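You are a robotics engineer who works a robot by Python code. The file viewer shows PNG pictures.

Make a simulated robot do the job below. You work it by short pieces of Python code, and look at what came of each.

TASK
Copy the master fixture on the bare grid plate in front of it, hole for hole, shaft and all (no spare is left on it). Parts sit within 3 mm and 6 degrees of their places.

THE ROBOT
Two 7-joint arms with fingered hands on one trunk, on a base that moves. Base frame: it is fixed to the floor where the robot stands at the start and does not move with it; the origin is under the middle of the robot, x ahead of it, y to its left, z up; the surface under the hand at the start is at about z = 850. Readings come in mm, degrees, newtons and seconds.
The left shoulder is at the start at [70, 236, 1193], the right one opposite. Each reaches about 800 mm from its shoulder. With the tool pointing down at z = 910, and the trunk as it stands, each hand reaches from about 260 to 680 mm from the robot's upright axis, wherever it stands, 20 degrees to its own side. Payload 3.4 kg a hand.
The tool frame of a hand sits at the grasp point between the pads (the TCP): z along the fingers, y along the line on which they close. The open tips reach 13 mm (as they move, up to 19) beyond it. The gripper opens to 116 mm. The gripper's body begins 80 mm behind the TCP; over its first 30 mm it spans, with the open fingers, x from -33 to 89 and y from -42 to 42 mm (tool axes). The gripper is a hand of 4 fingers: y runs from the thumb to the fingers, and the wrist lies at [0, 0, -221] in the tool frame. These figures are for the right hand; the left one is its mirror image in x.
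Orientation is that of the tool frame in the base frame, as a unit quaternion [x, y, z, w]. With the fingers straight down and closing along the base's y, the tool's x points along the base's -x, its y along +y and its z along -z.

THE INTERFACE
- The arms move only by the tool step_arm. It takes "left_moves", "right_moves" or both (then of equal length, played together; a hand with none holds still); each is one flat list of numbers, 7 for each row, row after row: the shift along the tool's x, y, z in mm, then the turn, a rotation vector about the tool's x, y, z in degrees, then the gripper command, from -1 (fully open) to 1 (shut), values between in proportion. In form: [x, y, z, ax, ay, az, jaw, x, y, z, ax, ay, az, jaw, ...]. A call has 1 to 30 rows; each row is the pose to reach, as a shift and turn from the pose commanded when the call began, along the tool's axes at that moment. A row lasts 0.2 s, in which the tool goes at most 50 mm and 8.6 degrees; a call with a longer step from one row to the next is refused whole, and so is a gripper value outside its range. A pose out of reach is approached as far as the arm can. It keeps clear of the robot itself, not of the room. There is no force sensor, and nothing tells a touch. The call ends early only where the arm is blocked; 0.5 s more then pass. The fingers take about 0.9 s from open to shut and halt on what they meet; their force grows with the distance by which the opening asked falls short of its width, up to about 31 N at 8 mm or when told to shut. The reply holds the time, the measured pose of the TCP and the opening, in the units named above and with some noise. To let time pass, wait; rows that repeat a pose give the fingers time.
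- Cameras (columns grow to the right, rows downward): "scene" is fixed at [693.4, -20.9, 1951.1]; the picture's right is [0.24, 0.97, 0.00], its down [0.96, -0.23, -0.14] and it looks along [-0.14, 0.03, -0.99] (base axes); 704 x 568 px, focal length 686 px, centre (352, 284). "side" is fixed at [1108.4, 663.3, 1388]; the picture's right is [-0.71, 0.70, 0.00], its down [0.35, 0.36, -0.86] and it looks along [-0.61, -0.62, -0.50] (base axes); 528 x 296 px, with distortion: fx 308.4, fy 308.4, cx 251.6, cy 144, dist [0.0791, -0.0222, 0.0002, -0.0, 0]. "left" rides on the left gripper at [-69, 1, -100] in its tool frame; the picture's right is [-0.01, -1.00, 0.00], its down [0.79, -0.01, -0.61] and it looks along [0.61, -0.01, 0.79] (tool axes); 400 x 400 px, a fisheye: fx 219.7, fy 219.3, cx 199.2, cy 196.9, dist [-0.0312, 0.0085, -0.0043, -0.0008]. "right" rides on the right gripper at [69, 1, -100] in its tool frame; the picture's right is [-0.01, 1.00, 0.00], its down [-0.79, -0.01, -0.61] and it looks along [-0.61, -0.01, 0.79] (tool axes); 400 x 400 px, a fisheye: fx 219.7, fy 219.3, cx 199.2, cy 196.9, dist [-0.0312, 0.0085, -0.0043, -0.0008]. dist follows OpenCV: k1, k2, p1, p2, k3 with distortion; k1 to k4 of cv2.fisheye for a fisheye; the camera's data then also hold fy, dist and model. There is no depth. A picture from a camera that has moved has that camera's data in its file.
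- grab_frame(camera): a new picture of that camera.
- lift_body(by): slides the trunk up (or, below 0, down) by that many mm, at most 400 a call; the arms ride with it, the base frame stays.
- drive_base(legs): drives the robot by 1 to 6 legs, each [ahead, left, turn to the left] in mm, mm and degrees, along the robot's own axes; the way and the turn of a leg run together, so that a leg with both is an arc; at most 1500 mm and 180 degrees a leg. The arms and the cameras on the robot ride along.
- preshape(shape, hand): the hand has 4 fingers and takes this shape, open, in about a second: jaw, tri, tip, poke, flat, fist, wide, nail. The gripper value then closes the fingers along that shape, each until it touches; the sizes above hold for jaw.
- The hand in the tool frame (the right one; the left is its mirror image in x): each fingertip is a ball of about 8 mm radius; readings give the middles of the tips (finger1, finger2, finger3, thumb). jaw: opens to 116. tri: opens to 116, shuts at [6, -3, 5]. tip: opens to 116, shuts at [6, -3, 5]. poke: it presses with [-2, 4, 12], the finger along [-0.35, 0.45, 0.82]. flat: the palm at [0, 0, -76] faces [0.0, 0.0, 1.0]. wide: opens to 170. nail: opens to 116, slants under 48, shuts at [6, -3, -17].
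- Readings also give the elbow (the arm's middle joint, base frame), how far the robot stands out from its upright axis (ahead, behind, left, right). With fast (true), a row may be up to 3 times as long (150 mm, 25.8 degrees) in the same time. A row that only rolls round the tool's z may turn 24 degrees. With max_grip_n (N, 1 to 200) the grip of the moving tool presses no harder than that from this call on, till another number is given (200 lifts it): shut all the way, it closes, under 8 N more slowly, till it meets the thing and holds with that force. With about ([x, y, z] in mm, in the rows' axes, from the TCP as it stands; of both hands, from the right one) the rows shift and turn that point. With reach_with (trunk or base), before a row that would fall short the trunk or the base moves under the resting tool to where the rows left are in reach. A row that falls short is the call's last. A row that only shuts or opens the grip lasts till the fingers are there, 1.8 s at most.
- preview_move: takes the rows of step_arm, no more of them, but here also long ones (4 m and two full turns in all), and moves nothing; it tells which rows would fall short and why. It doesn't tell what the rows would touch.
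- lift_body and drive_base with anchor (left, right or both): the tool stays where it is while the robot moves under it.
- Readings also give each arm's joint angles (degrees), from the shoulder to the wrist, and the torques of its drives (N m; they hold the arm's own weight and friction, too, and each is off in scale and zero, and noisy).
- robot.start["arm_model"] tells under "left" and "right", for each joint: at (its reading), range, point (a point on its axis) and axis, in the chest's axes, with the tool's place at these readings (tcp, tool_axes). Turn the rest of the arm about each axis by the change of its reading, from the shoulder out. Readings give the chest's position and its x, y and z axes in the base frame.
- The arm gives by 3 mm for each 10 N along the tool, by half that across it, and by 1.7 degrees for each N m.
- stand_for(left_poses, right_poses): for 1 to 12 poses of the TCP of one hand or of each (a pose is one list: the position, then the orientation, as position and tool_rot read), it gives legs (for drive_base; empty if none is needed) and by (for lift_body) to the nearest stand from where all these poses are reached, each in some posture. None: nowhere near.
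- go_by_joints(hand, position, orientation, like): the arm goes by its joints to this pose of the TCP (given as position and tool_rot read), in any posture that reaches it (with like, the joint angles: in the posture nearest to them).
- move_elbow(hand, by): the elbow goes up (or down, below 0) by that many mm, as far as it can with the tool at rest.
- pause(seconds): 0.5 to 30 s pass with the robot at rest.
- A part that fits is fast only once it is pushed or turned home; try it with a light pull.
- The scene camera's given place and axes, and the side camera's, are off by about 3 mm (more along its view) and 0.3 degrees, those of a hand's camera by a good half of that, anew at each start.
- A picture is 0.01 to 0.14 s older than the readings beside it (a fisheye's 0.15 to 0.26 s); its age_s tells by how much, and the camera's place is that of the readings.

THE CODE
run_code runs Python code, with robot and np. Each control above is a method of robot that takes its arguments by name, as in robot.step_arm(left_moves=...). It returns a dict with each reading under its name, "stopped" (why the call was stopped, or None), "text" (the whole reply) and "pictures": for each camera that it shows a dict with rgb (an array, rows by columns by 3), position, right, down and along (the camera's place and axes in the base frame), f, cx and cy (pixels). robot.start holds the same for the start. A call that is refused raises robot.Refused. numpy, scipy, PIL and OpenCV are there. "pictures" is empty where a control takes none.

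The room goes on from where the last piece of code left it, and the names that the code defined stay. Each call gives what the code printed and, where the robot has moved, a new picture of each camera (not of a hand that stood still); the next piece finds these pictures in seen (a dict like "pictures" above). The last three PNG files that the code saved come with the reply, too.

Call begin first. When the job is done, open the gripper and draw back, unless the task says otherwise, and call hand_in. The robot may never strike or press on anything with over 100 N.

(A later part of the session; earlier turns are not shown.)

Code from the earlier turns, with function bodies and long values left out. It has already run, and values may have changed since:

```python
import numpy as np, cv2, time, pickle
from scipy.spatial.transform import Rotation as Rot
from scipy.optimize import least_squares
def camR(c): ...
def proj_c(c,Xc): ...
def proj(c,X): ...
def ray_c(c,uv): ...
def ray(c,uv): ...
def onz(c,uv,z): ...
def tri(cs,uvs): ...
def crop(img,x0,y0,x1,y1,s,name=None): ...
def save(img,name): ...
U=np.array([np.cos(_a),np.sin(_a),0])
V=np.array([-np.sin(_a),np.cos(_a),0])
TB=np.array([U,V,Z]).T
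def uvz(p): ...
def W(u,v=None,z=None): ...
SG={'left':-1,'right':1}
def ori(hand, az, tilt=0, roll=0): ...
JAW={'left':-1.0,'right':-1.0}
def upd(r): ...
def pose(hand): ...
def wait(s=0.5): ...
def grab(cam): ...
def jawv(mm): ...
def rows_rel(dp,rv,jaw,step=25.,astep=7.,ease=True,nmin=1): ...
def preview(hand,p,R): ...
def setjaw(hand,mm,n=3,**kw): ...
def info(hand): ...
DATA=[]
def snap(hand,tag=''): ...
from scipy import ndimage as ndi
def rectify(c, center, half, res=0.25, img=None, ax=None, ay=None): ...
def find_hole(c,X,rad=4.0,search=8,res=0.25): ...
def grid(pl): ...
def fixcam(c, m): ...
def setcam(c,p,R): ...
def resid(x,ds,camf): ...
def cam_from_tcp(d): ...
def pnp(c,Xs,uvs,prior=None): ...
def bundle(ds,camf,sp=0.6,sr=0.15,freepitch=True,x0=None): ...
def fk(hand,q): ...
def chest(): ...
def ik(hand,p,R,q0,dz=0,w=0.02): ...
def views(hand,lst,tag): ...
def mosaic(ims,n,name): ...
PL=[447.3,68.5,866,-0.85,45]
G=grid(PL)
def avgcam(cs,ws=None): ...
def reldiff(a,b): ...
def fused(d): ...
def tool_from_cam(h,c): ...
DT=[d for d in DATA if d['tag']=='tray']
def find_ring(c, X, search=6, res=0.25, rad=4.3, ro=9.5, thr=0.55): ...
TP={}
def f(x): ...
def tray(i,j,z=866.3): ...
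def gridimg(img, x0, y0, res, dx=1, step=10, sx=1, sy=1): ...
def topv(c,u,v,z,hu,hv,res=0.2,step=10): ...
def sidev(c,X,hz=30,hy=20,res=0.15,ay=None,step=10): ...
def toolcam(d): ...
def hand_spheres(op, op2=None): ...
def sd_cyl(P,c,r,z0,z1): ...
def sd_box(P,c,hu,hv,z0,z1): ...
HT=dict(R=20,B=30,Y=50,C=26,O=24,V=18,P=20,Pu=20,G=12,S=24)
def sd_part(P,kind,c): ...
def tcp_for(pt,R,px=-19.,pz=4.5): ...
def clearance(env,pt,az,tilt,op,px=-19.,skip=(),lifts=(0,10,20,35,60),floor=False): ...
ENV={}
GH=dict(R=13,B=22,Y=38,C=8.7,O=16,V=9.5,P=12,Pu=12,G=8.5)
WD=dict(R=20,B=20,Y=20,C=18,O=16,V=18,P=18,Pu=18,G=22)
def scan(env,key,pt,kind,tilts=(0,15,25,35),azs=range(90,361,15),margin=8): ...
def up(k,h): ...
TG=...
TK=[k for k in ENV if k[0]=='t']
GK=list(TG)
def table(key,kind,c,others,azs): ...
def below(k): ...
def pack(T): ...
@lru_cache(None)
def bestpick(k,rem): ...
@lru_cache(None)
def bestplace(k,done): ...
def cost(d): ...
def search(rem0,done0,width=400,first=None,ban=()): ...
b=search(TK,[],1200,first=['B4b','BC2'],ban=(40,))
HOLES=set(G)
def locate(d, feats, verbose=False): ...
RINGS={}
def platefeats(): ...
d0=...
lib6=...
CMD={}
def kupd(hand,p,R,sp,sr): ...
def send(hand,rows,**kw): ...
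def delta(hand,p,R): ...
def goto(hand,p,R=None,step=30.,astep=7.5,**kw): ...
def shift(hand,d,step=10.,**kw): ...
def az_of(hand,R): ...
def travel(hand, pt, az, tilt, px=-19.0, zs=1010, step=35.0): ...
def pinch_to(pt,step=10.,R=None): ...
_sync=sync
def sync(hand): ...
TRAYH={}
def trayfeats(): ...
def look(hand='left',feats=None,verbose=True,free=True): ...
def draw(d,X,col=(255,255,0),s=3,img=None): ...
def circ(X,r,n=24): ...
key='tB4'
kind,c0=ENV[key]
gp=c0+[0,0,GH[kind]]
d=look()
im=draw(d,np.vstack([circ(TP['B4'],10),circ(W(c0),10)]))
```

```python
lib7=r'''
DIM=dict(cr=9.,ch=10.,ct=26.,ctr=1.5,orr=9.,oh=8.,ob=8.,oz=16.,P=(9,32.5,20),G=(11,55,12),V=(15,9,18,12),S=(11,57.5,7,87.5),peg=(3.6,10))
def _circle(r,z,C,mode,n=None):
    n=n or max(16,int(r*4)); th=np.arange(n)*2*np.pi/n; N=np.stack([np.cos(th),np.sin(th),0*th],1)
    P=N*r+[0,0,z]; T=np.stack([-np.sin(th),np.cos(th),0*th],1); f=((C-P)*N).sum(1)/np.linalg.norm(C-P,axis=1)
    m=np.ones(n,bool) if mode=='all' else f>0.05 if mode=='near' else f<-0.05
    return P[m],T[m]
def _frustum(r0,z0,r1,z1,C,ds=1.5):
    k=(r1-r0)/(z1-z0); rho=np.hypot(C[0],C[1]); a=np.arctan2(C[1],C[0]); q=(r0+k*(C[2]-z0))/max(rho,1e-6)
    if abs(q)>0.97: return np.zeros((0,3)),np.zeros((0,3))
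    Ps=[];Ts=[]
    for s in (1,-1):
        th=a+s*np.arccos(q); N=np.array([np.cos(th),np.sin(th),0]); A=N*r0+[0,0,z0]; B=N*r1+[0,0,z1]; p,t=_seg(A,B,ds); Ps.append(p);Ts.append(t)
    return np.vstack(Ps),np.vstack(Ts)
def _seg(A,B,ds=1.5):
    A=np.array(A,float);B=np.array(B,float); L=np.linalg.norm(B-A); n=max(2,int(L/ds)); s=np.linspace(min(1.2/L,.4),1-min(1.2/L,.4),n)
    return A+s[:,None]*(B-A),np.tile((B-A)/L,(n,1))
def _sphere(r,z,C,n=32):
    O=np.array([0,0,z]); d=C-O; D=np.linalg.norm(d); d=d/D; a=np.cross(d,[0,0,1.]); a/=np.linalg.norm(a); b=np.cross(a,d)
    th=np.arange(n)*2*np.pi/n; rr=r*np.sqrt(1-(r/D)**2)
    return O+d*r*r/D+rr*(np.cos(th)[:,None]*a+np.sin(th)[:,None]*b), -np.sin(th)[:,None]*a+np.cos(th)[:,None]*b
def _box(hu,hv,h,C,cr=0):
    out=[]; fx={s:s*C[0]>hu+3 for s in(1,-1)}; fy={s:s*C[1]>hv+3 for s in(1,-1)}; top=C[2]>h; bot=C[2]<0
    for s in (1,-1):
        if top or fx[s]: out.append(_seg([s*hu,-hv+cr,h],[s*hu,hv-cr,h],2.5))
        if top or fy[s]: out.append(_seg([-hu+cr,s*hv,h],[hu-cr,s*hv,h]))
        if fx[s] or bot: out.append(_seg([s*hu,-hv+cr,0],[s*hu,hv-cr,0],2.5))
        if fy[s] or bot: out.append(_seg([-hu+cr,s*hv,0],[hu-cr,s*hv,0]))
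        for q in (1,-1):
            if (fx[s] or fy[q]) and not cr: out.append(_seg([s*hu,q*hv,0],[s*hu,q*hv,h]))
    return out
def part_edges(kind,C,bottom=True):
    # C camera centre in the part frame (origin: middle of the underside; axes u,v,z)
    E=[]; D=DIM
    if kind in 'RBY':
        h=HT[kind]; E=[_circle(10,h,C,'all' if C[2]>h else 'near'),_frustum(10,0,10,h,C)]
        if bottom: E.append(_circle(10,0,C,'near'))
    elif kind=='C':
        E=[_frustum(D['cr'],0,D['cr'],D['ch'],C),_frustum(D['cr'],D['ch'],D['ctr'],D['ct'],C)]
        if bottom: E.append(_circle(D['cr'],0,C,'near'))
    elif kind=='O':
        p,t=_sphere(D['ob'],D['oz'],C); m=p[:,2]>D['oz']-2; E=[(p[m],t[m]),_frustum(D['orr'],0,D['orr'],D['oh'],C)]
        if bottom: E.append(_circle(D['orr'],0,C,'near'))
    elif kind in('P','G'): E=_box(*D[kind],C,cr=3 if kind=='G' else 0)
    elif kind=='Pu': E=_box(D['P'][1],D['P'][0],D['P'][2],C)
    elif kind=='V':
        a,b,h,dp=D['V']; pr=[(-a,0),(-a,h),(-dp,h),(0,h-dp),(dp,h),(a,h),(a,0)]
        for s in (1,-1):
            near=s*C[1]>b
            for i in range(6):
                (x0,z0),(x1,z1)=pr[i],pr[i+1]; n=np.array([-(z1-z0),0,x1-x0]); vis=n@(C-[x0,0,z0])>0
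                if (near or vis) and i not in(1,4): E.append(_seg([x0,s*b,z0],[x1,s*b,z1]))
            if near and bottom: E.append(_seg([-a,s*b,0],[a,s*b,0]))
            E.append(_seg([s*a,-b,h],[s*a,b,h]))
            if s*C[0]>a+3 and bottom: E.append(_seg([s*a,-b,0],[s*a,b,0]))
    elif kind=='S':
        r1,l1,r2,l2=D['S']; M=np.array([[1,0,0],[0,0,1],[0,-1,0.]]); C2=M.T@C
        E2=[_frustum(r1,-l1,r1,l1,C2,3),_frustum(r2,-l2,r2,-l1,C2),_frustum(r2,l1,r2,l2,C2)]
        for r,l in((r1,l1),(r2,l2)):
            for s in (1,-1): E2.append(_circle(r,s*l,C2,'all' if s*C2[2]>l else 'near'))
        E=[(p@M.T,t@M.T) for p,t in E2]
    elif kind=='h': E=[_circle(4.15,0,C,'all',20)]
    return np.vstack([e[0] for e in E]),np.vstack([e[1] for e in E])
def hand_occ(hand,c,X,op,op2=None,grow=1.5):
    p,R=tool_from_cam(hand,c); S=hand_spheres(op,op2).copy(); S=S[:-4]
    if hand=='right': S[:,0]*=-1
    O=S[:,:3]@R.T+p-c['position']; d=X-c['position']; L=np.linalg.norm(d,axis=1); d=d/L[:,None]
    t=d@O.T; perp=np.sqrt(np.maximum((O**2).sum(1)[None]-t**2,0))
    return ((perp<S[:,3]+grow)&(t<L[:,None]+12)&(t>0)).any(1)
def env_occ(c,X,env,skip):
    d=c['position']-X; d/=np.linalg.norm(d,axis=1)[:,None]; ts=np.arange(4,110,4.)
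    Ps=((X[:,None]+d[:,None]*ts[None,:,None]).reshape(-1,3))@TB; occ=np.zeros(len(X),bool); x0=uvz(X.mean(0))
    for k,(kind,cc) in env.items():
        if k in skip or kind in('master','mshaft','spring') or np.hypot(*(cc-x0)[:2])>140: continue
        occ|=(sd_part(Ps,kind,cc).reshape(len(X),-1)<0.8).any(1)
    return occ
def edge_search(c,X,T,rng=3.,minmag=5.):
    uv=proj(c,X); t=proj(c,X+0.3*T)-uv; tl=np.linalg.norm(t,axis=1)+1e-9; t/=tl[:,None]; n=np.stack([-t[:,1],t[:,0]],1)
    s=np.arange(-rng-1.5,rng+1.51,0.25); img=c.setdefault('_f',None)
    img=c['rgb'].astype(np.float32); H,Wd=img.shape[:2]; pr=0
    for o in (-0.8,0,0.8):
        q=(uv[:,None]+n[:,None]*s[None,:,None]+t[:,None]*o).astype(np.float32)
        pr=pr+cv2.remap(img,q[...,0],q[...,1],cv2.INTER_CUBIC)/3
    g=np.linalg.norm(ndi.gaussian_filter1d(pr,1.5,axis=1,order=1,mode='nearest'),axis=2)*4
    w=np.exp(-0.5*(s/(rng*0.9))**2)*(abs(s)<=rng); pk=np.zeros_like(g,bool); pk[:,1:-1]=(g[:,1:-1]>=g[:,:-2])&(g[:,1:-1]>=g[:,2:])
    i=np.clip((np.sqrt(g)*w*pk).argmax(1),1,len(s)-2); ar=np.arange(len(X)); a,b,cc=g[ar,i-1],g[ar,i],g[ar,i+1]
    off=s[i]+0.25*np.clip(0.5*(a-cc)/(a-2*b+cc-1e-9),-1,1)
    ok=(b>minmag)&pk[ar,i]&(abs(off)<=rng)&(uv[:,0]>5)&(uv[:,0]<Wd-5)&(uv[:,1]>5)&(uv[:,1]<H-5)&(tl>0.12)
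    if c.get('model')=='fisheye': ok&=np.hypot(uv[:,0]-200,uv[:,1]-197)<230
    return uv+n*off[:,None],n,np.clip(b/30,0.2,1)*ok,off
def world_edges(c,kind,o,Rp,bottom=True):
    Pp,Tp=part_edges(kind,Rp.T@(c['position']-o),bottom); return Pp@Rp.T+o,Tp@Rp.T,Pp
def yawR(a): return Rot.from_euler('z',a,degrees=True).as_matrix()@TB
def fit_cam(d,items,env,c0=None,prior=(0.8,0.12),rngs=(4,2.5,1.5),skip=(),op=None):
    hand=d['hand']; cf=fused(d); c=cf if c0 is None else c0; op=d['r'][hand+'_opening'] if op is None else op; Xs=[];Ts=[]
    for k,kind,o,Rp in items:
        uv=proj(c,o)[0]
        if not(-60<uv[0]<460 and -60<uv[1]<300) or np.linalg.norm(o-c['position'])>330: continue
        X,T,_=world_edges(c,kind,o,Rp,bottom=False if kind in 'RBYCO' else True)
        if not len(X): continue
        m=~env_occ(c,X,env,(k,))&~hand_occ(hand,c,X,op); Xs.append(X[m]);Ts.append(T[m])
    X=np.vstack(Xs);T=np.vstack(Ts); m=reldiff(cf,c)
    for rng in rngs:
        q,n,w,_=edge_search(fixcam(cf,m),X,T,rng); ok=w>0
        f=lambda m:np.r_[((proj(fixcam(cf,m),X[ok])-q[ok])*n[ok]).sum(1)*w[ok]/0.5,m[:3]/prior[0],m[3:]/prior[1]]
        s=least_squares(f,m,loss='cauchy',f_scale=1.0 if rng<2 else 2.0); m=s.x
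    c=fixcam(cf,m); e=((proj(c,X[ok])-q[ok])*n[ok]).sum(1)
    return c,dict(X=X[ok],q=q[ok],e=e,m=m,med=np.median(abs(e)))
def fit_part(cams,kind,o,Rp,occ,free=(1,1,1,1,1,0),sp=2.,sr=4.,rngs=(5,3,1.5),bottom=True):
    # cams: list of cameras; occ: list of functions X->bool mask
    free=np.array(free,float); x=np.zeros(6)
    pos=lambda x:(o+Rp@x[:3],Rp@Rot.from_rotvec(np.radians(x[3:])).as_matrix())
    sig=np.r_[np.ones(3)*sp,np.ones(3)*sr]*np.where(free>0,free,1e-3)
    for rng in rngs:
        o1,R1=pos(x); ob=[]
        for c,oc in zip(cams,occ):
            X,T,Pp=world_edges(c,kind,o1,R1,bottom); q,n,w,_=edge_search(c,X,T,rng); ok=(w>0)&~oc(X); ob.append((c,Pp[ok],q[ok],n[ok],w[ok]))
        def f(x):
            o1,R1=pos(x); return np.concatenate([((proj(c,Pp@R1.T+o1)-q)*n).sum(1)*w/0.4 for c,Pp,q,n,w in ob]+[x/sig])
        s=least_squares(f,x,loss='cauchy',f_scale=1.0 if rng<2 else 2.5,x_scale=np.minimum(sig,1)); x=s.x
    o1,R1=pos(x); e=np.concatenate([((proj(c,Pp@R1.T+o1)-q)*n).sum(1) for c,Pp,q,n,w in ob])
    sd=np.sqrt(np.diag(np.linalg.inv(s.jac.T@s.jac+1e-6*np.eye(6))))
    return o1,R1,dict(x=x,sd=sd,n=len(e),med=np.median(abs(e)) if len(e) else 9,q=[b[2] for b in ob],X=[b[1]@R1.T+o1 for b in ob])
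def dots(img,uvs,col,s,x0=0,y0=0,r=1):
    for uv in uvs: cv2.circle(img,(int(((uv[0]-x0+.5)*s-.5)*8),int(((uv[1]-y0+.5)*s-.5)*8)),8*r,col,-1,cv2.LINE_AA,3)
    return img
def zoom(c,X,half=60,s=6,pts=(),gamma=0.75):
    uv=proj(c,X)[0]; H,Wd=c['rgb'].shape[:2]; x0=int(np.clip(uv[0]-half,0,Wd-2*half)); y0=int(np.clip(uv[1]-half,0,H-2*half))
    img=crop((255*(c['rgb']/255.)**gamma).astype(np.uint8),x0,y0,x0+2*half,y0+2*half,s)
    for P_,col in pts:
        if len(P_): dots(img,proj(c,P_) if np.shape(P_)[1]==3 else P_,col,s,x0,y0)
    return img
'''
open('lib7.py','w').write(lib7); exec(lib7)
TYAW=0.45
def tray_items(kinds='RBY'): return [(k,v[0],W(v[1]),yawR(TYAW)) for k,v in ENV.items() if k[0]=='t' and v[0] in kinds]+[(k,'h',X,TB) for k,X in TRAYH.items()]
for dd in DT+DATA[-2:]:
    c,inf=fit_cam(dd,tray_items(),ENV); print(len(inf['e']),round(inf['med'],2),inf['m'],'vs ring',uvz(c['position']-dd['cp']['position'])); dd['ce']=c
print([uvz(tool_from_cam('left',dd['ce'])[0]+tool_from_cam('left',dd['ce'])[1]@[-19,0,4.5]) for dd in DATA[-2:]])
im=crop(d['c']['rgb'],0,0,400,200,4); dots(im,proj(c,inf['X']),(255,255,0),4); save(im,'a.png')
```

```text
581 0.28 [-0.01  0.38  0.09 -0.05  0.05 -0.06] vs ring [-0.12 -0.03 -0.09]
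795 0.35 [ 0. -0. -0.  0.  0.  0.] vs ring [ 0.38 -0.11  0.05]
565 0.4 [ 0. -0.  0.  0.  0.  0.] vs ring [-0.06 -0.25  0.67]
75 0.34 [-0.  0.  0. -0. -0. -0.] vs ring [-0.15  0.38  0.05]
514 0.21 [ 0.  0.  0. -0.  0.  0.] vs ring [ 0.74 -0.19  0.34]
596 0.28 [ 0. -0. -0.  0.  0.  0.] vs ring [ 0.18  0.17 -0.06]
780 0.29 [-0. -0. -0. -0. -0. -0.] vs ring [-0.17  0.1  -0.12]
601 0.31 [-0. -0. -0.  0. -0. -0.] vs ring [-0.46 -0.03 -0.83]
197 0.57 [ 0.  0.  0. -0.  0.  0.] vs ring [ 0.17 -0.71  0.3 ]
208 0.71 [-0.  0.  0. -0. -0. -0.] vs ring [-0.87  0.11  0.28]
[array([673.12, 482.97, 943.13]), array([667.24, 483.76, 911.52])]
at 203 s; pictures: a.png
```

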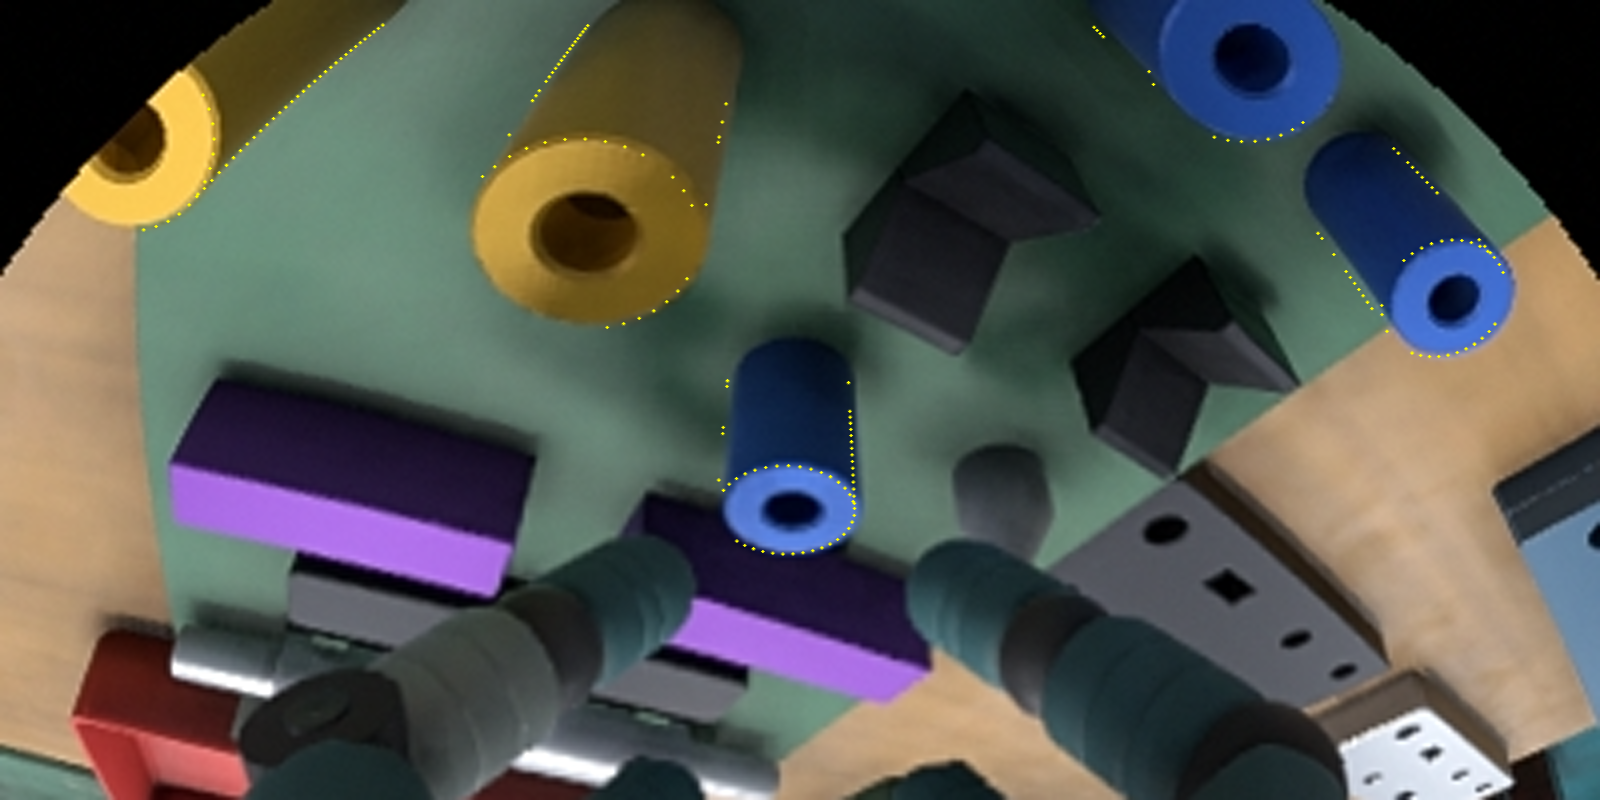

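```python
lib7=lib7.replace("s=least_squares(f,m,loss='cauchy',f_scale=1.0 if rng<2 else 2.0); m=s.x","s=gn(f,m,1.0 if rng<2 else 2.5,6); m=s.x")
lib7=lib7.replace("s=least_squares(f,x,loss='cauchy',f_scale=1.0 if rng<2 else 2.5,x_scale=np.minimum(sig,1)); x=s.x","s=gn(f,x,1.0 if rng<2 else 2.5,6); x=s.x")
lib7+=r'''
from types import SimpleNamespace
def gn(f,x,fs,nprior,it=8):
    x=np.array(x,float)
    for i in range(it):
        r=f(x)
        if i in(0,3): J=np.stack([(f(x+1e-3*e)-r)/1e-3 for e in np.eye(len(x))],1)
        w=1/(1+(r/(fs*(3 if i<2 else 1)))**2); w[len(r)-nprior:]=1; Jw=J*np.sqrt(w)[:,None]
        x=x-np.linalg.solve(Jw.T@Jw+1e-9*np.eye(len(x)),Jw.T@(r*np.sqrt(w)))
    return SimpleNamespace(x=x,jac=Jw)
'''
open('lib7.py','w').write(lib7); exec(lib7)
for dd in DT+DATA[-2:]:
    c,inf=fit_cam(dd,tray_items(),ENV); print(len(inf['e']),round(inf['med'],2),inf['m'],'vs ring',uvz(c['position']-dd['cp']['position'])); dd['ce']=c
print([uvz(tool_from_cam('left',dd['ce'])[0]+tool_from_cam('left',dd['ce'])[1]@[-19,0,4.5]) for dd in DATA[-2:]])
im=crop(d['c']['rgb'],0,0,400,200,4); dots(im,proj(c,inf['X']),(255,255,0),4); save(im,'a.png')
```

```text
581 0.28 [-0.01  0.38  0.1  -0.05  0.04 -0.06] vs ring [-0.13 -0.02 -0.09]
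795 0.21 [ 0.1  -0.56 -0.17 -0.04  0.05  0.01] vs ring [-0.03 -0.02 -0.37]
575 0.26 [ 0.74 -0.45  0.62  0.03 -0.05 -0.11] vs ring [-0.04  0.5  -0.09]
72 0.14 [-0.45  0.47 -0.28  0.02  0.04 -0.04] vs ring [-0.03 -0.06  0.59]
516 0.16 [ 0.68 -0.08  0.23 -0.05 -0.09 -0.05] vs ring [ 0.06 -0.12  0.1 ]
601 0.24 [ 0.25 -0.56 -0.46 -0.11 -0.03  0.03] vs ring [-0.06 -0.56 -0.04]
785 0.21 [-0.33  0.11 -0.67 -0.04  0.   -0.03] vs ring [ 0.16 -0.48  0.24]
605 0.22 [-0.25  0.35 -1.06  0.06 -0.02 -0.1 ] vs ring [-0.03  0.    0.22]
210 0.23 [ 0.44  0.02  0.55 -0.   -0.01  0.08] vs ring [ 0.39 -0.07  0.1 ]
356 0.17 [-0.84  0.08  0.61  0.01 -0.12 -0.01] vs ring [ 0.06 -0.31  0.12]
[array([673.33, 483.64, 942.94]), array([668.3 , 483.11, 911.35])]
at 203 s; pictures: a.png
```

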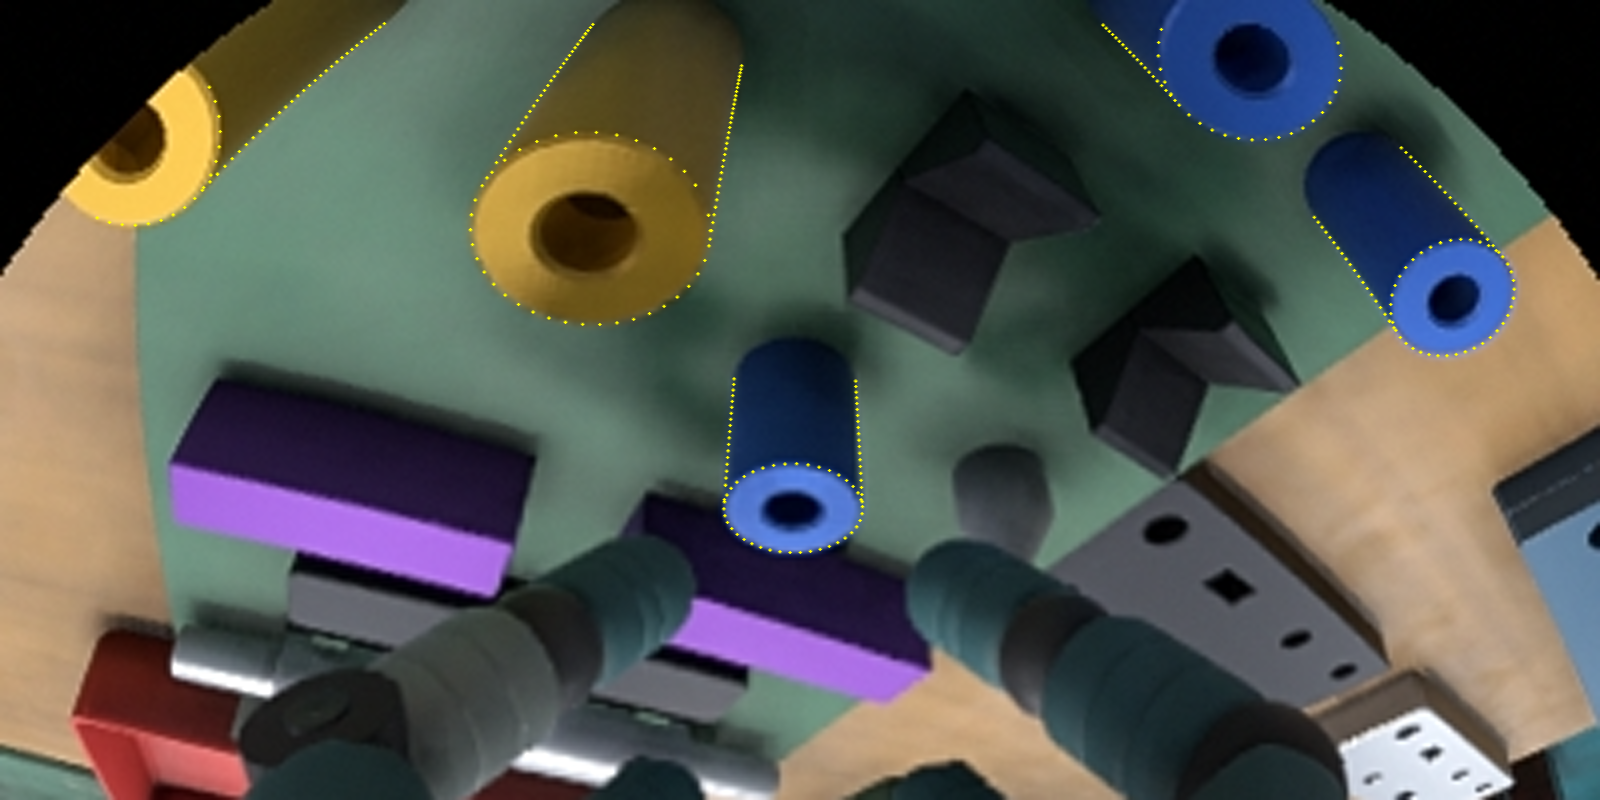

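```python
VS=DT+DATA[-2:]
def fit_dims(keys,getset,x0,sig,views=VS,envd=None,yaw=None,poss=None):
    # joint fit of dims and xy,yaw of the parts
    n=len(x0); x=np.r_[x0,np.zeros(3*len(keys))]
    def place(i,x): 
        kind,c=ENV[keys[i]]; e=x[n+3*i:n+3*i+3]; return kind,W(c+[e[0],e[1],0]),yawR(TYAW+e[2])
    for rng in (4,3,2,1.5):
        getset(x[:n]); ob=[]
        for i,k in enumerate(keys):
            kind,o,Rp=place(i,x)
            for dd in views:
                c=dd['ce']; uv=proj(c,o)[0]
                if not(0<uv[0]<400 and 0<uv[1]<290): continue
                X,T,Pp=world_edges(c,kind,o,Rp); q,nn,w,_=edge_search(c,X,T,rng)
                ok=(w>0)&~env_occ(c,X,ENV,(k,))&~hand_occ('left',c,X,dd['r']['left_opening'])
                if ok.sum()>3: ob.append((i,c,q[ok],nn[ok],w[ok],X[ok]))
        def f(x):
            getset(x[:n]); out=[]
            for i,c,q,nn,w,_ in ob:
                kind,o,Rp=place(i,x); X,T,_=world_edges(c,kind,o,Rp); uv=proj(c,X); t=proj(c,X+0.3*T)-uv; t/=np.linalg.norm(t,axis=1)[:,None]+1e-9; n2=np.stack([-t[:,1],t[:,0]],1)
                D=((q[:,None]-uv[None])**2).sum(2)+200*(1-abs(nn@n2.T)); j=D.argmin(1)
                out.append(((uv[j]-q)*n2[j]).sum(1)*w/0.4)
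            return np.concatenate(out+[(x[:n]-x0)/sig,x[n:]/np.tile([2,2,1],len(keys))])
        J=None
        for it in range(4):
            r=f(x); J=np.stack([np.clip((f(x+0.02*e)-r)/0.02,-12,12) for e in np.eye(len(x))],1); w=1/(1+(r/(1.0 if rng<2.5 else 3))**2); w[-len(x):]=1
            x=x-np.linalg.solve(J.T@(J*w[:,None]),J.T@(r*w))
    getset(x[:n]); print(keys,'dims',x[:n],'med',np.median(abs(f(x)))*0.4,'\n',x[n:].reshape(-1,3))
    return x[:n],x[n:].reshape(-1,3)
t0=time.time()
def sC(x): DIM.update(cr=x[0],ch=x[1],ctr=x[2])
def sO(x): DIM.update(orr=x[0],ob=x[1],oz=x[2])
def sV(x): DIM['V']=tuple(x)
def sP(x): DIM['P']=tuple(x)
def sG(x): DIM['G']=tuple(x)
RES={}
RES['C']=fit_dims(['tC1','tC2','tC3','tC4'],sC,np.array([9,10,1.5]),2)
RES['O']=fit_dims(['tO0','tO2'],sO,np.array([9,8,16.]),2)
RES['V']=fit_dims(['tV2','tV3'],sV,np.array([15,9,18,12.]),2)
RES['P']=fit_dims(['tP0','tP1'],sP,np.array([9,32.5,19]),2)
RES['G']=fit_dims(['tG'],sG,np.array([11,55,12.]),2)
print(time.time()-t0)
def overlay(dd,keys,s=4,rows=(0,290)):
    c=dd['ce']; im=crop((255*(c['rgb']/255.)**0.75).astype(np.uint8),0,rows[0],400,rows[1],s)
    for k in keys:
        kind,cc=ENV[k]; X,T,_=world_edges(c,kind,W(cc),yawR(TYAW)); dots(im,proj(c,X),(255,255,0),s,0,rows[0])
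    return im
for kd,ks in (('P',['tP0','tP1']),('G',['tG'])):
    for k,e in zip(ks,RES[kd][1]): ENV[k]=(ENV[k][0],ENV[k][1]+[e[0],e[1],0])
save(overlay(DT[6],[k for k in ENV if k[0]=='t' and ENV[k][0] not in 'RBY'],rows=(0,200)),'a.png')
save(overlay(DT[3],['tP0','tP1','tG','tS','tC4'],rows=(20,220)),'b.png')
save(overlay(DT[4],['tP0','tP1','tG','tS','tC4','tV2','tV3'],rows=(20,220)),'c.png')
```

```text
['tC1', 'tC2', 'tC3', 'tC4'] dims [ 8.75 11.26  0.98] med 0.17267389812670048 
 [[-0.6   0.11  0.  ]
 [-0.23  0.22  0.  ]
 [-0.05  0.38  0.01]
 [ 0.32  0.27 -0.  ]]
['tO0', 'tO2'] dims [ 8.59  8.26 15.49] med 0.2287539115701366 
 [[-0.22 -0.05 -0.02]
 [ 0.15 -0.05 -0.  ]]
['tV2', 'tV3'] dims [14.86  8.92 18.7  12.9 ] med 0.1582599483475081 
 [[ 0.07  0.19 -0.15]
 [ 0.02  0.35 -0.13]]
['tP0', 'tP1'] dims [ 8.69 32.68 22.13] med 0.17017490430982238 
 [[ 0.22 -0.01  0.06]
 [-0.03  0.09 -0.08]]
['tG'] dims [11.19 55.34 12.34] med 0.1550545682867524 
 [[0.61 0.13 0.05]]
34.225661277770996
at 203 s; pictures: a.png, b.png, c.png
```

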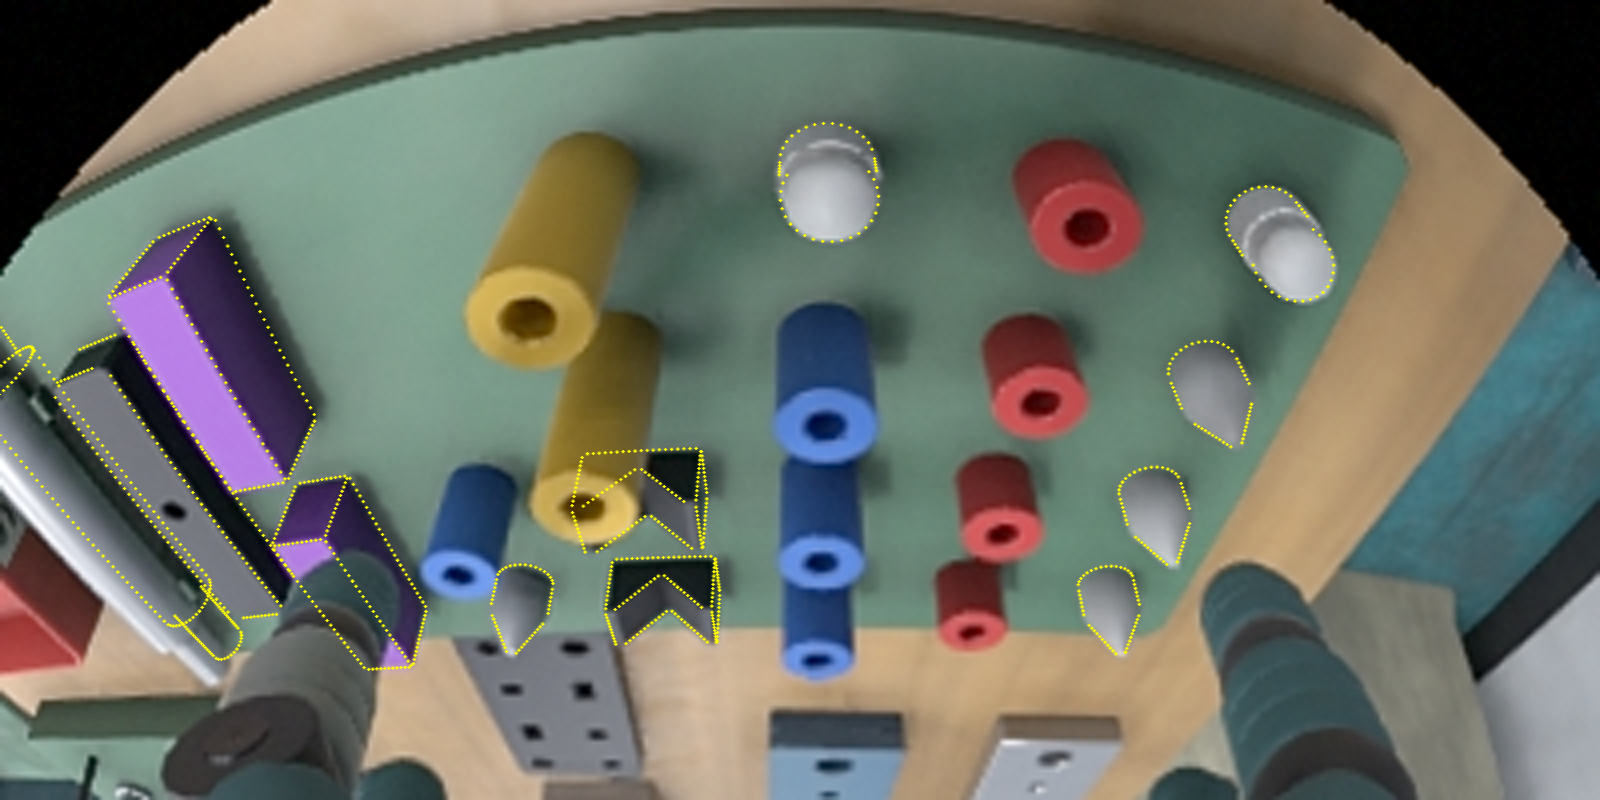

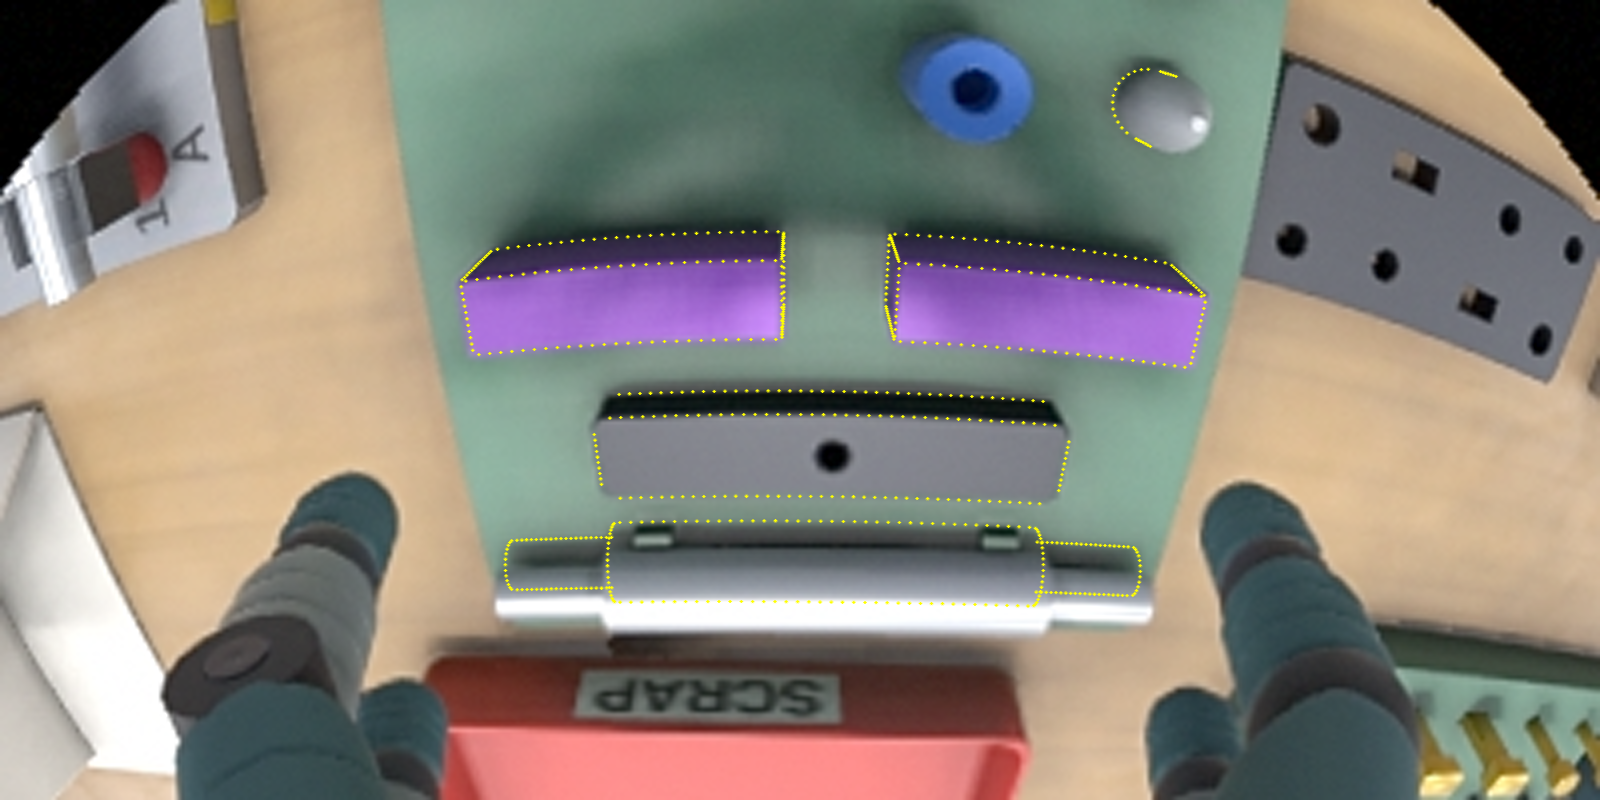

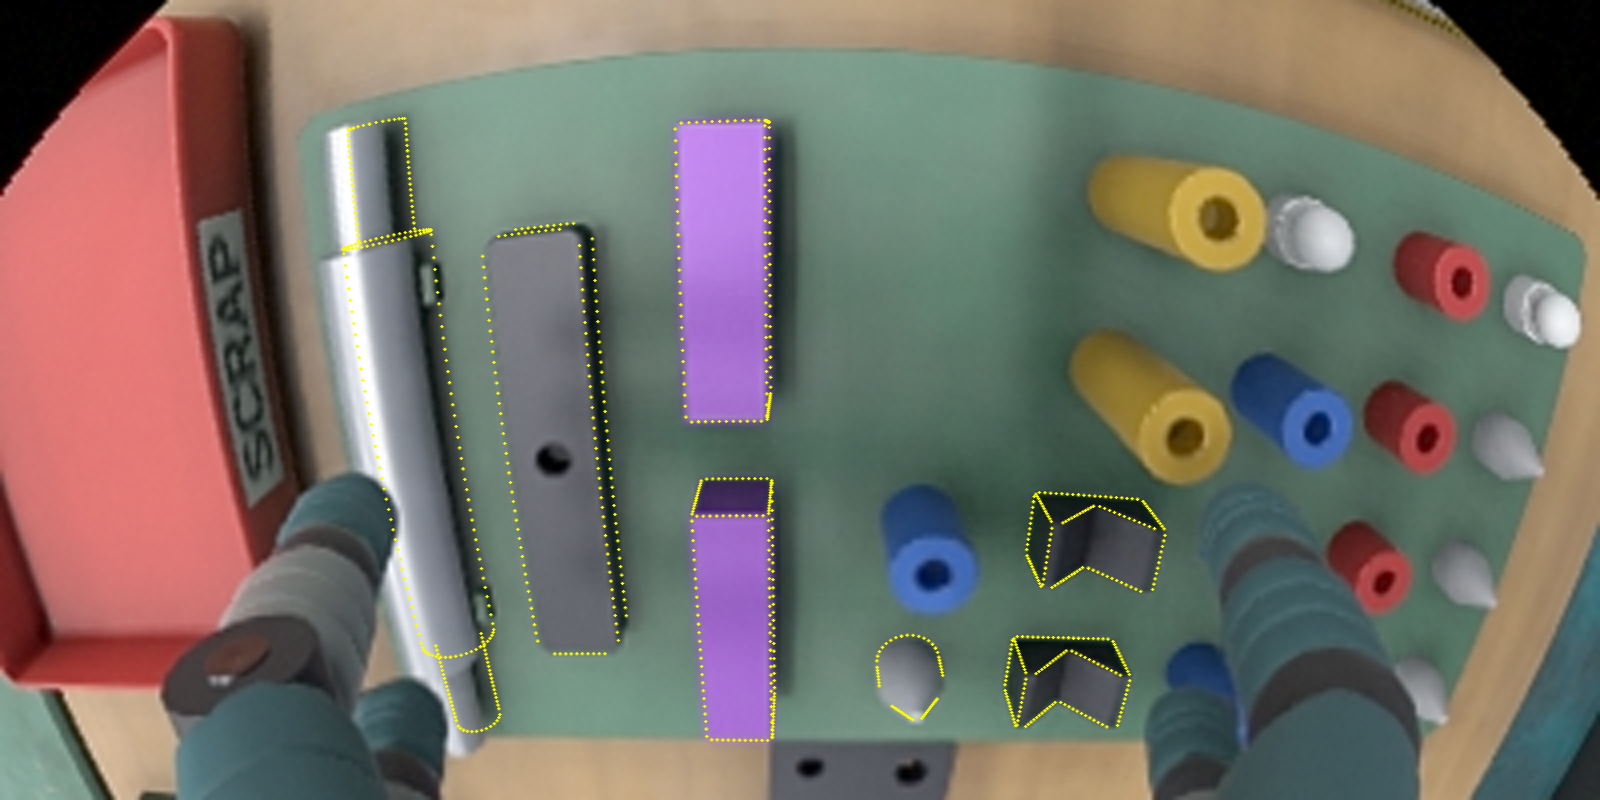

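```python
DIM.update(cr=8.9,ch=11.,ctr=1.1,orr=8.8,ob=8.4,oz=15.6,V=(15,9,18.6,12.8),P=(8.85,32.6,22.0),G=(11.1,55.3,12.1))
HT.update(P=22,Pu=22)
PYAW=PL[3]
def plate_items():
    it=[(k,v[0],W(v[1]),yawR(PYAW)) for k,v in ENV.items() if k[0]=='p' and v[0] in 'RBY']
    return it+[(k,'h',G[k],TB) for k in HOLES]
def look(hand='left',verbose=True,free=True,skip=(),where=None):
    d=snap(hand,'look'); tr=(pose(hand)[0]@V>300) if where is None else where=='tray'
    c0=locate(d,[f for f in (trayfeats() if tr else platefeats()) if 't'+f[0] not in skip and f[0] not in skip])
    if tr or d['n']<6:
        its=[i for i in (tray_items('RBYCOVPG') if tr else plate_items()) if i[0] not in skip]
        try:
            c,inf=fit_cam(d,its,ENV,c0=c0); d['cp']=c; d['n']=len(inf['e']); d['rms']=inf['med']; d['m']=inf['m']
        except Exception as ex: print('fit_cam failed',ex)
    d['p'],d['R']=tool_from_cam(hand,d['cp']); e=uvz(d['p']-CMD[hand]['p'])
    if free: kupd(hand,d['p'],d['R'],0.6 if d['n']>=3 else 0.9,0.1)
    if hand=='left':
        px=CMD[hand]['ang'][2]; d['pinch']=uvz(d['p']+d['R']@[px,0,4.5])
        if verbose: print('  look n',d['n'],'res %.2f'%d['rms'],'pinch',d['pinch'],'off cmd',e,'open',d['r']['left_opening'])
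    return d
pinch_to(gp+[0,0,12]); d=look()
pinch_to(gp+[0,0,3]); d=look()
pinch_to(gp); d=look(); print(gp)
save(zoom(d['cp'],W(gp),70,6,[(circ(W(gp),10),(255,255,0))]),'a.png')
```

```text
look n 864 res 0.23 pinch [668.21 482.27 901.69] off cmd [-2.28 -0.88  0.34] open 29.2
  look n 825 res 0.26 pinch [669.48 482.36 891.96] off cmd [-1.01 -0.78 -0.4 ] open 29.2
  look n 809 res 0.27 pinch [670.48 482.38 889.22] off cmd [-0.01 -0.76 -0.14] open 29.2
[670.55 483.14 889.3 ]
at 207 s; pictures: scene, left, side, a.png
```

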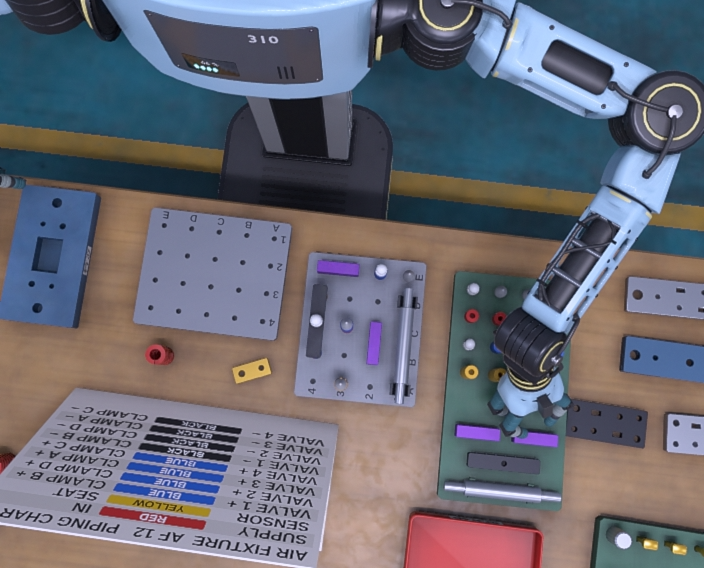

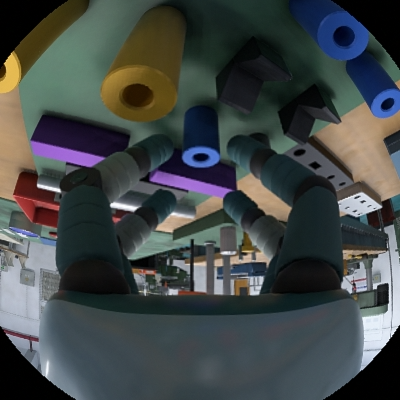

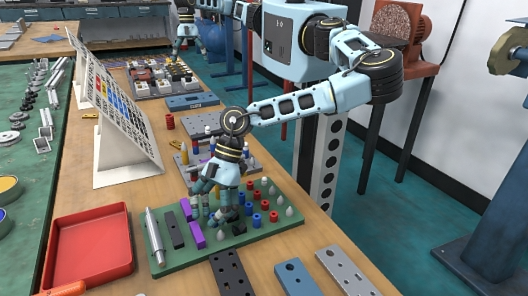

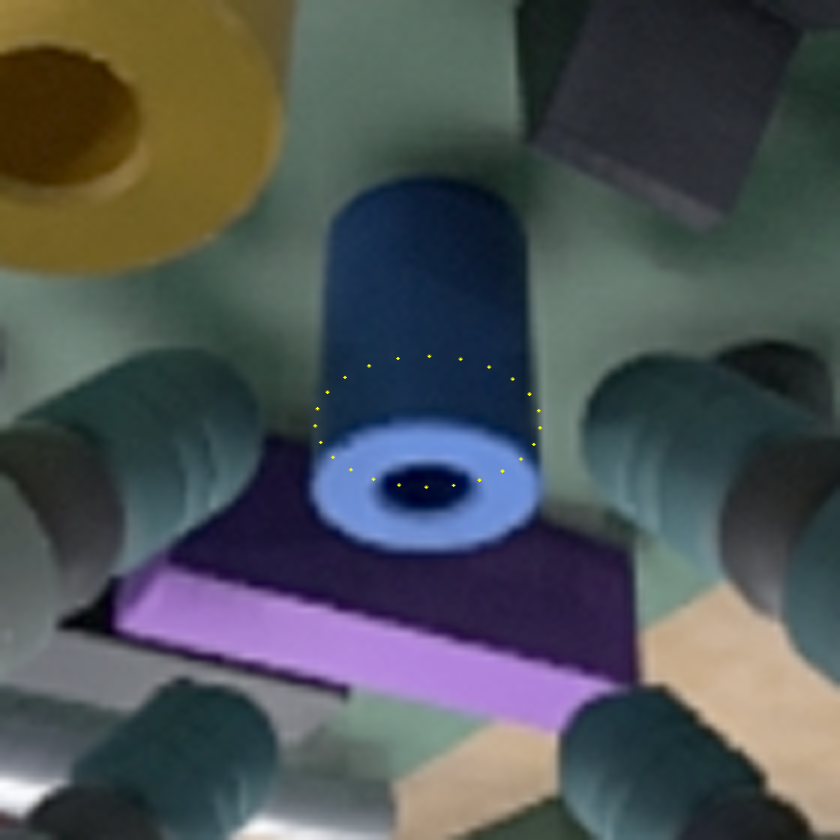

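```python
def grip(n=10,mm=0):
    JAW['left']=jawv(mm); r=send('left',[[0]*6+[JAW['left']]]*3,max_grip_n=n); r=wait(0.6)
    print('  grip open',r['left_opening'],r['left_fingertips']); return r
def held_fit(d,kind,o_t,R_t,free=(1,1,1,1,1,0),sp=1.5,sr=4.,bottom=True,verbose=True,rngs=(5,3,1.5)):
    # part pose in the tool frame from the worker's camera
    c=d['cp']; o=d['p']+d['R']@o_t; Rp=d['R']@R_t; op=WD[kind]
    o1,R1,inf=fit_part([c],kind,o,Rp,[lambda X:hand_occ('left',c,X,op,0 if kind in 'RBYCOV' else op,grow=0.5)],free=free,sp=sp,sr=sr,bottom=bottom,rngs=rngs)
    ot=d['R'].T@(o1-d['p']); Rt=d['R'].T@R1
    if verbose: print('  part base',uvz(o1),'axis',np.degrees(uvz(R1[:,2])[:2]),'in tool',ot,'n',inf['n'],'med %.2f'%inf['med'],'sd',inf['sd'][:5])
    d['part']=(o1,R1,inf); return ot,Rt
o_t=d['R'].T@(W(c0)-d['p']); R_t=d['R'].T@TB
o_t,R_t=held_fit(d,'B',o_t,R_t)
grip(10); ims=[]
for dz in (0,4,8,15):
    if dz: shift('left',(0,0,dz),step=4)
    d=look(free=False,skip=('tB4',)); o_t,R_t=held_fit(d,'B',o_t,R_t); print('   ',d['r']['left_fingertips'])
    ims.append(zoom(d['cp'],d['part'][0]+[0,0,10],55,4,[(d['part'][2]['X'][0],(255,255,0))]))
mosaic(ims,4,'a.png')
```

```text
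part base [672.2  484.03 865.09] axis [ 0.19 -0.13] in tool [-28.98  -0.56  26.59] n 92 med 0.15 sd [0.21 0.13 0.18 0.21 0.26]
  grip open 11.0 [[-19.5, 15.5, 3.9], [19.5, 5.3, 3.4], [18.0, -6.1, 4.5], [-19.7, -14.7, 4.3]]
  look n 692 res 0.25 pinch [670.55 482.41 889.11] off cmd [ 0.07 -0.54 -0.22] open 10.7
  part base [672.69 484.27 865.36] axis [ 0.23 -1.07] in tool [-28.37  -0.54  26.5 ] n 86 med 0.34 sd [0.39 0.29 0.26 0.31 0.33]
    [[-19.5, 15.5, 3.9], [19.5, 5.3, 3.4], [18.0, -6.1, 4.5], [-19.7, -14.7, 4.3]]
  look n 710 res 0.24 pinch [670.52 483.2  892.92] off cmd [ 0.04  0.24 -0.4 ] open 10.7
  part base [671.97 484.44 869.63] axis [ 0.44 -0.75] in tool [-28.94  -0.34  25.65] n 86 med 0.24 sd [0.32 0.22 0.23 0.28 0.29]
    [[-19.5, 15.5, 3.9], [19.5, 5.3, 3.4], [18.0, -6.1, 4.5], [-19.7, -14.7, 4.3]]
  look n 759 res 0.23 pinch [671.02 483.24 901.42] off cmd [0.53 0.28 0.11] open 10.7
  part base [672.88 484.84 877.58] axis [ 0.81 -0.61] in tool [-28.76  -0.43  26.39] n 87 med 0.17 sd [0.24 0.16 0.2  0.25 0.28]
    [[-19.5, 15.5, 3.9], [19.5, 5.3, 3.4], [18.0, -6.1, 4.5], [-19.7, -14.7, 4.3]]
  look n 779 res 0.26 pinch [670.26 483.15 916.83] off cmd [-0.24  0.19  0.52] open 10.7
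  part base [671.97 484.58 893.07] axis [ 0.77 -0.43] in tool [-28.91  -0.35  26.2 ] n 87 med 0.24 sd [0.22 0.14 0.2  0.23 0.28]
    [[-19.5, 15.5, 3.9], [19.5, 5.3, 3.4], [18.0, -6.1, 4.5], [-19.7, -14.7, 4.3]]
at 215 s; pictures: scene, left, side, a.png
```

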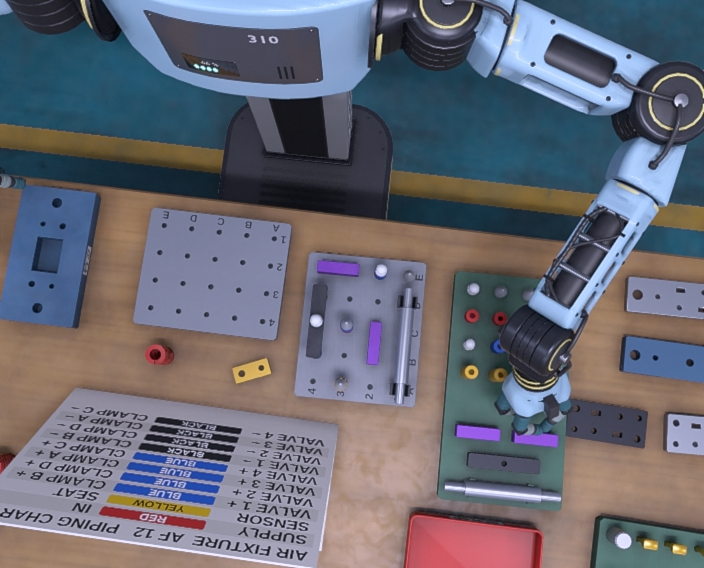

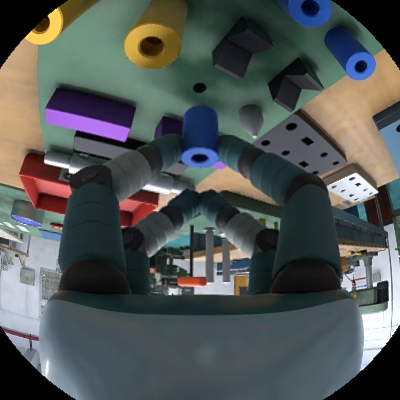

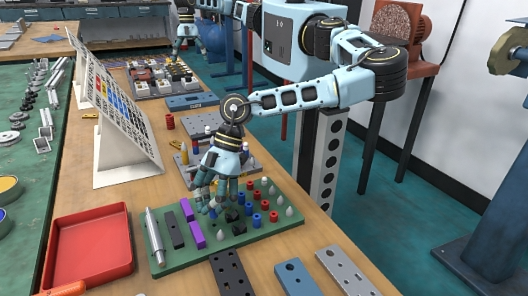

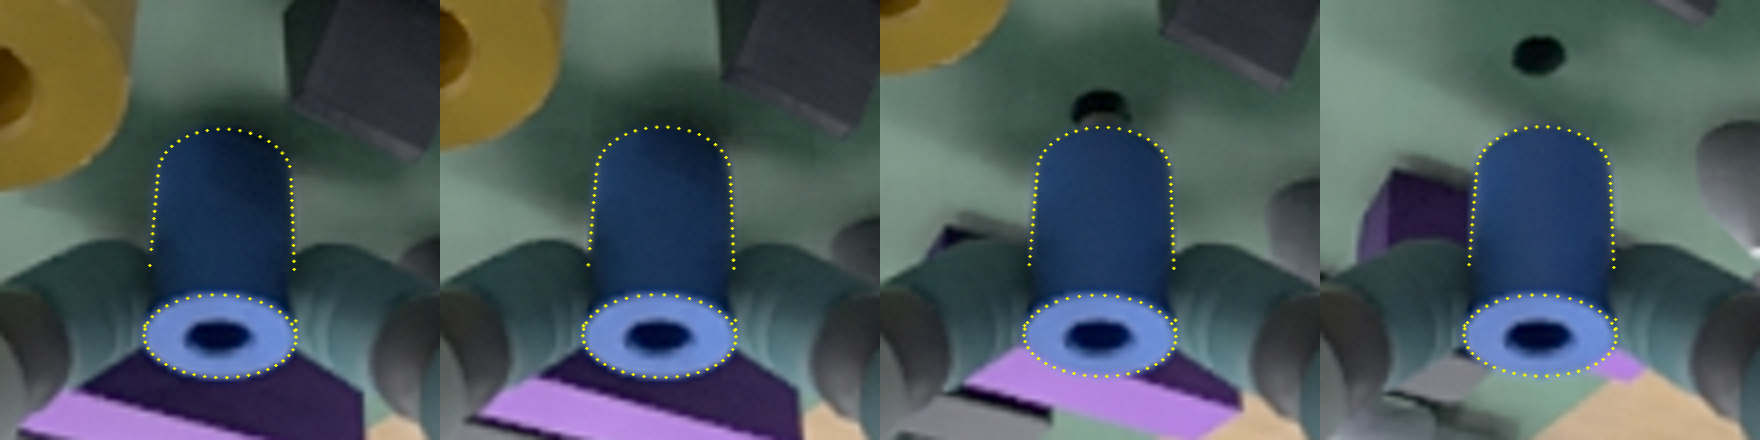

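```python
lib7=lib7.replace("_circle(10,h,C,'all' if C[2]>h else 'near'),_frustum(10,0,10,h,C)","_circle(D['r'],h,C,'all' if C[2]>h else 'near'),_frustum(D['r'],0,D['r'],h,C)").replace("_circle(10,0,C,'near')","_circle(D['r'],0,C,'near')")
_D=dict(DIM); exec(lib7); DIM.update(_D); DIM['r']=9.85
open('lib7.py','w').write(lib7)
o_t,R_t=held_fit(d,'B',o_t,R_t)
del ENV['tB4']; TRAYH['h42']=tray(4,2)
sync('right')
for p,az,t in [((560,-220,1020),270,40),((582,-130,950),270,58)]:
    pv=preview('right',W(p),ori('right',az,t))['text']; print(pv.split('\n')[0])
    if 'every' in pv: goto('right',W(p),ori('right',az,t)); info('right')
tgt=TG['B4b'][1]
travel('left',tgt+[0,0,23+35],180,30); d=look(); o_t,R_t=held_fit(d,'B',o_t,R_t); info('left')
e=look('right'); print(e['n'],e['rms'],e['m'])
save(zoom(e['cp'],d['part'][0],50,8,[(world_edges(e['cp'],'B',*d['part'][:2])[0],(255,255,0))]),'a.png')
```

```text
part base [671.37 484.32 893.6 ] axis [ 0.63 -0.72] in tool [-29.22  -0.42  25.42] n 87 med 0.26 sd [0.22 0.15 0.2  0.24 0.28]
every row is in reach
right uvz [ 563.94 -218.5  1020.4 ] open 115.9 joints [89.2, 87.6, -91.6, 113.4, 126.3, -72.0, -160.9] elbow [ 277. -466. 1203.]
every row is in reach
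right uvz [ 582.23 -129.58  950.3 ] open 115.9 joints [41.0, 73.5, -57.5, 107.2, 132.2, -57.7, -172.4] elbow [ 314. -451. 1133.]
  look n 10 res 0.05 pinch [581.06  23.66 925.34] off cmd [-0.27  1.06  0.25] open 10.6
  part base [582.62  24.   902.22] axis [0.47 0.15] in tool [-29.2   -0.28  25.32] n 86 med 0.23 sd [0.21 0.13 0.21 0.23 0.27]
left uvz [595.45  23.58 939.5 ] open 10.6 joints [89.8, 15.2, -102.6, 114.6, 54.7, -85.1, 14.0] elbow [ 505.  325. 1197.]
295 0.1464022631861219 [ 0.48  0.43  0.25 -0.09  0.01  0.02]
at 228 s; pictures: scene, right, left, side, a.png
```

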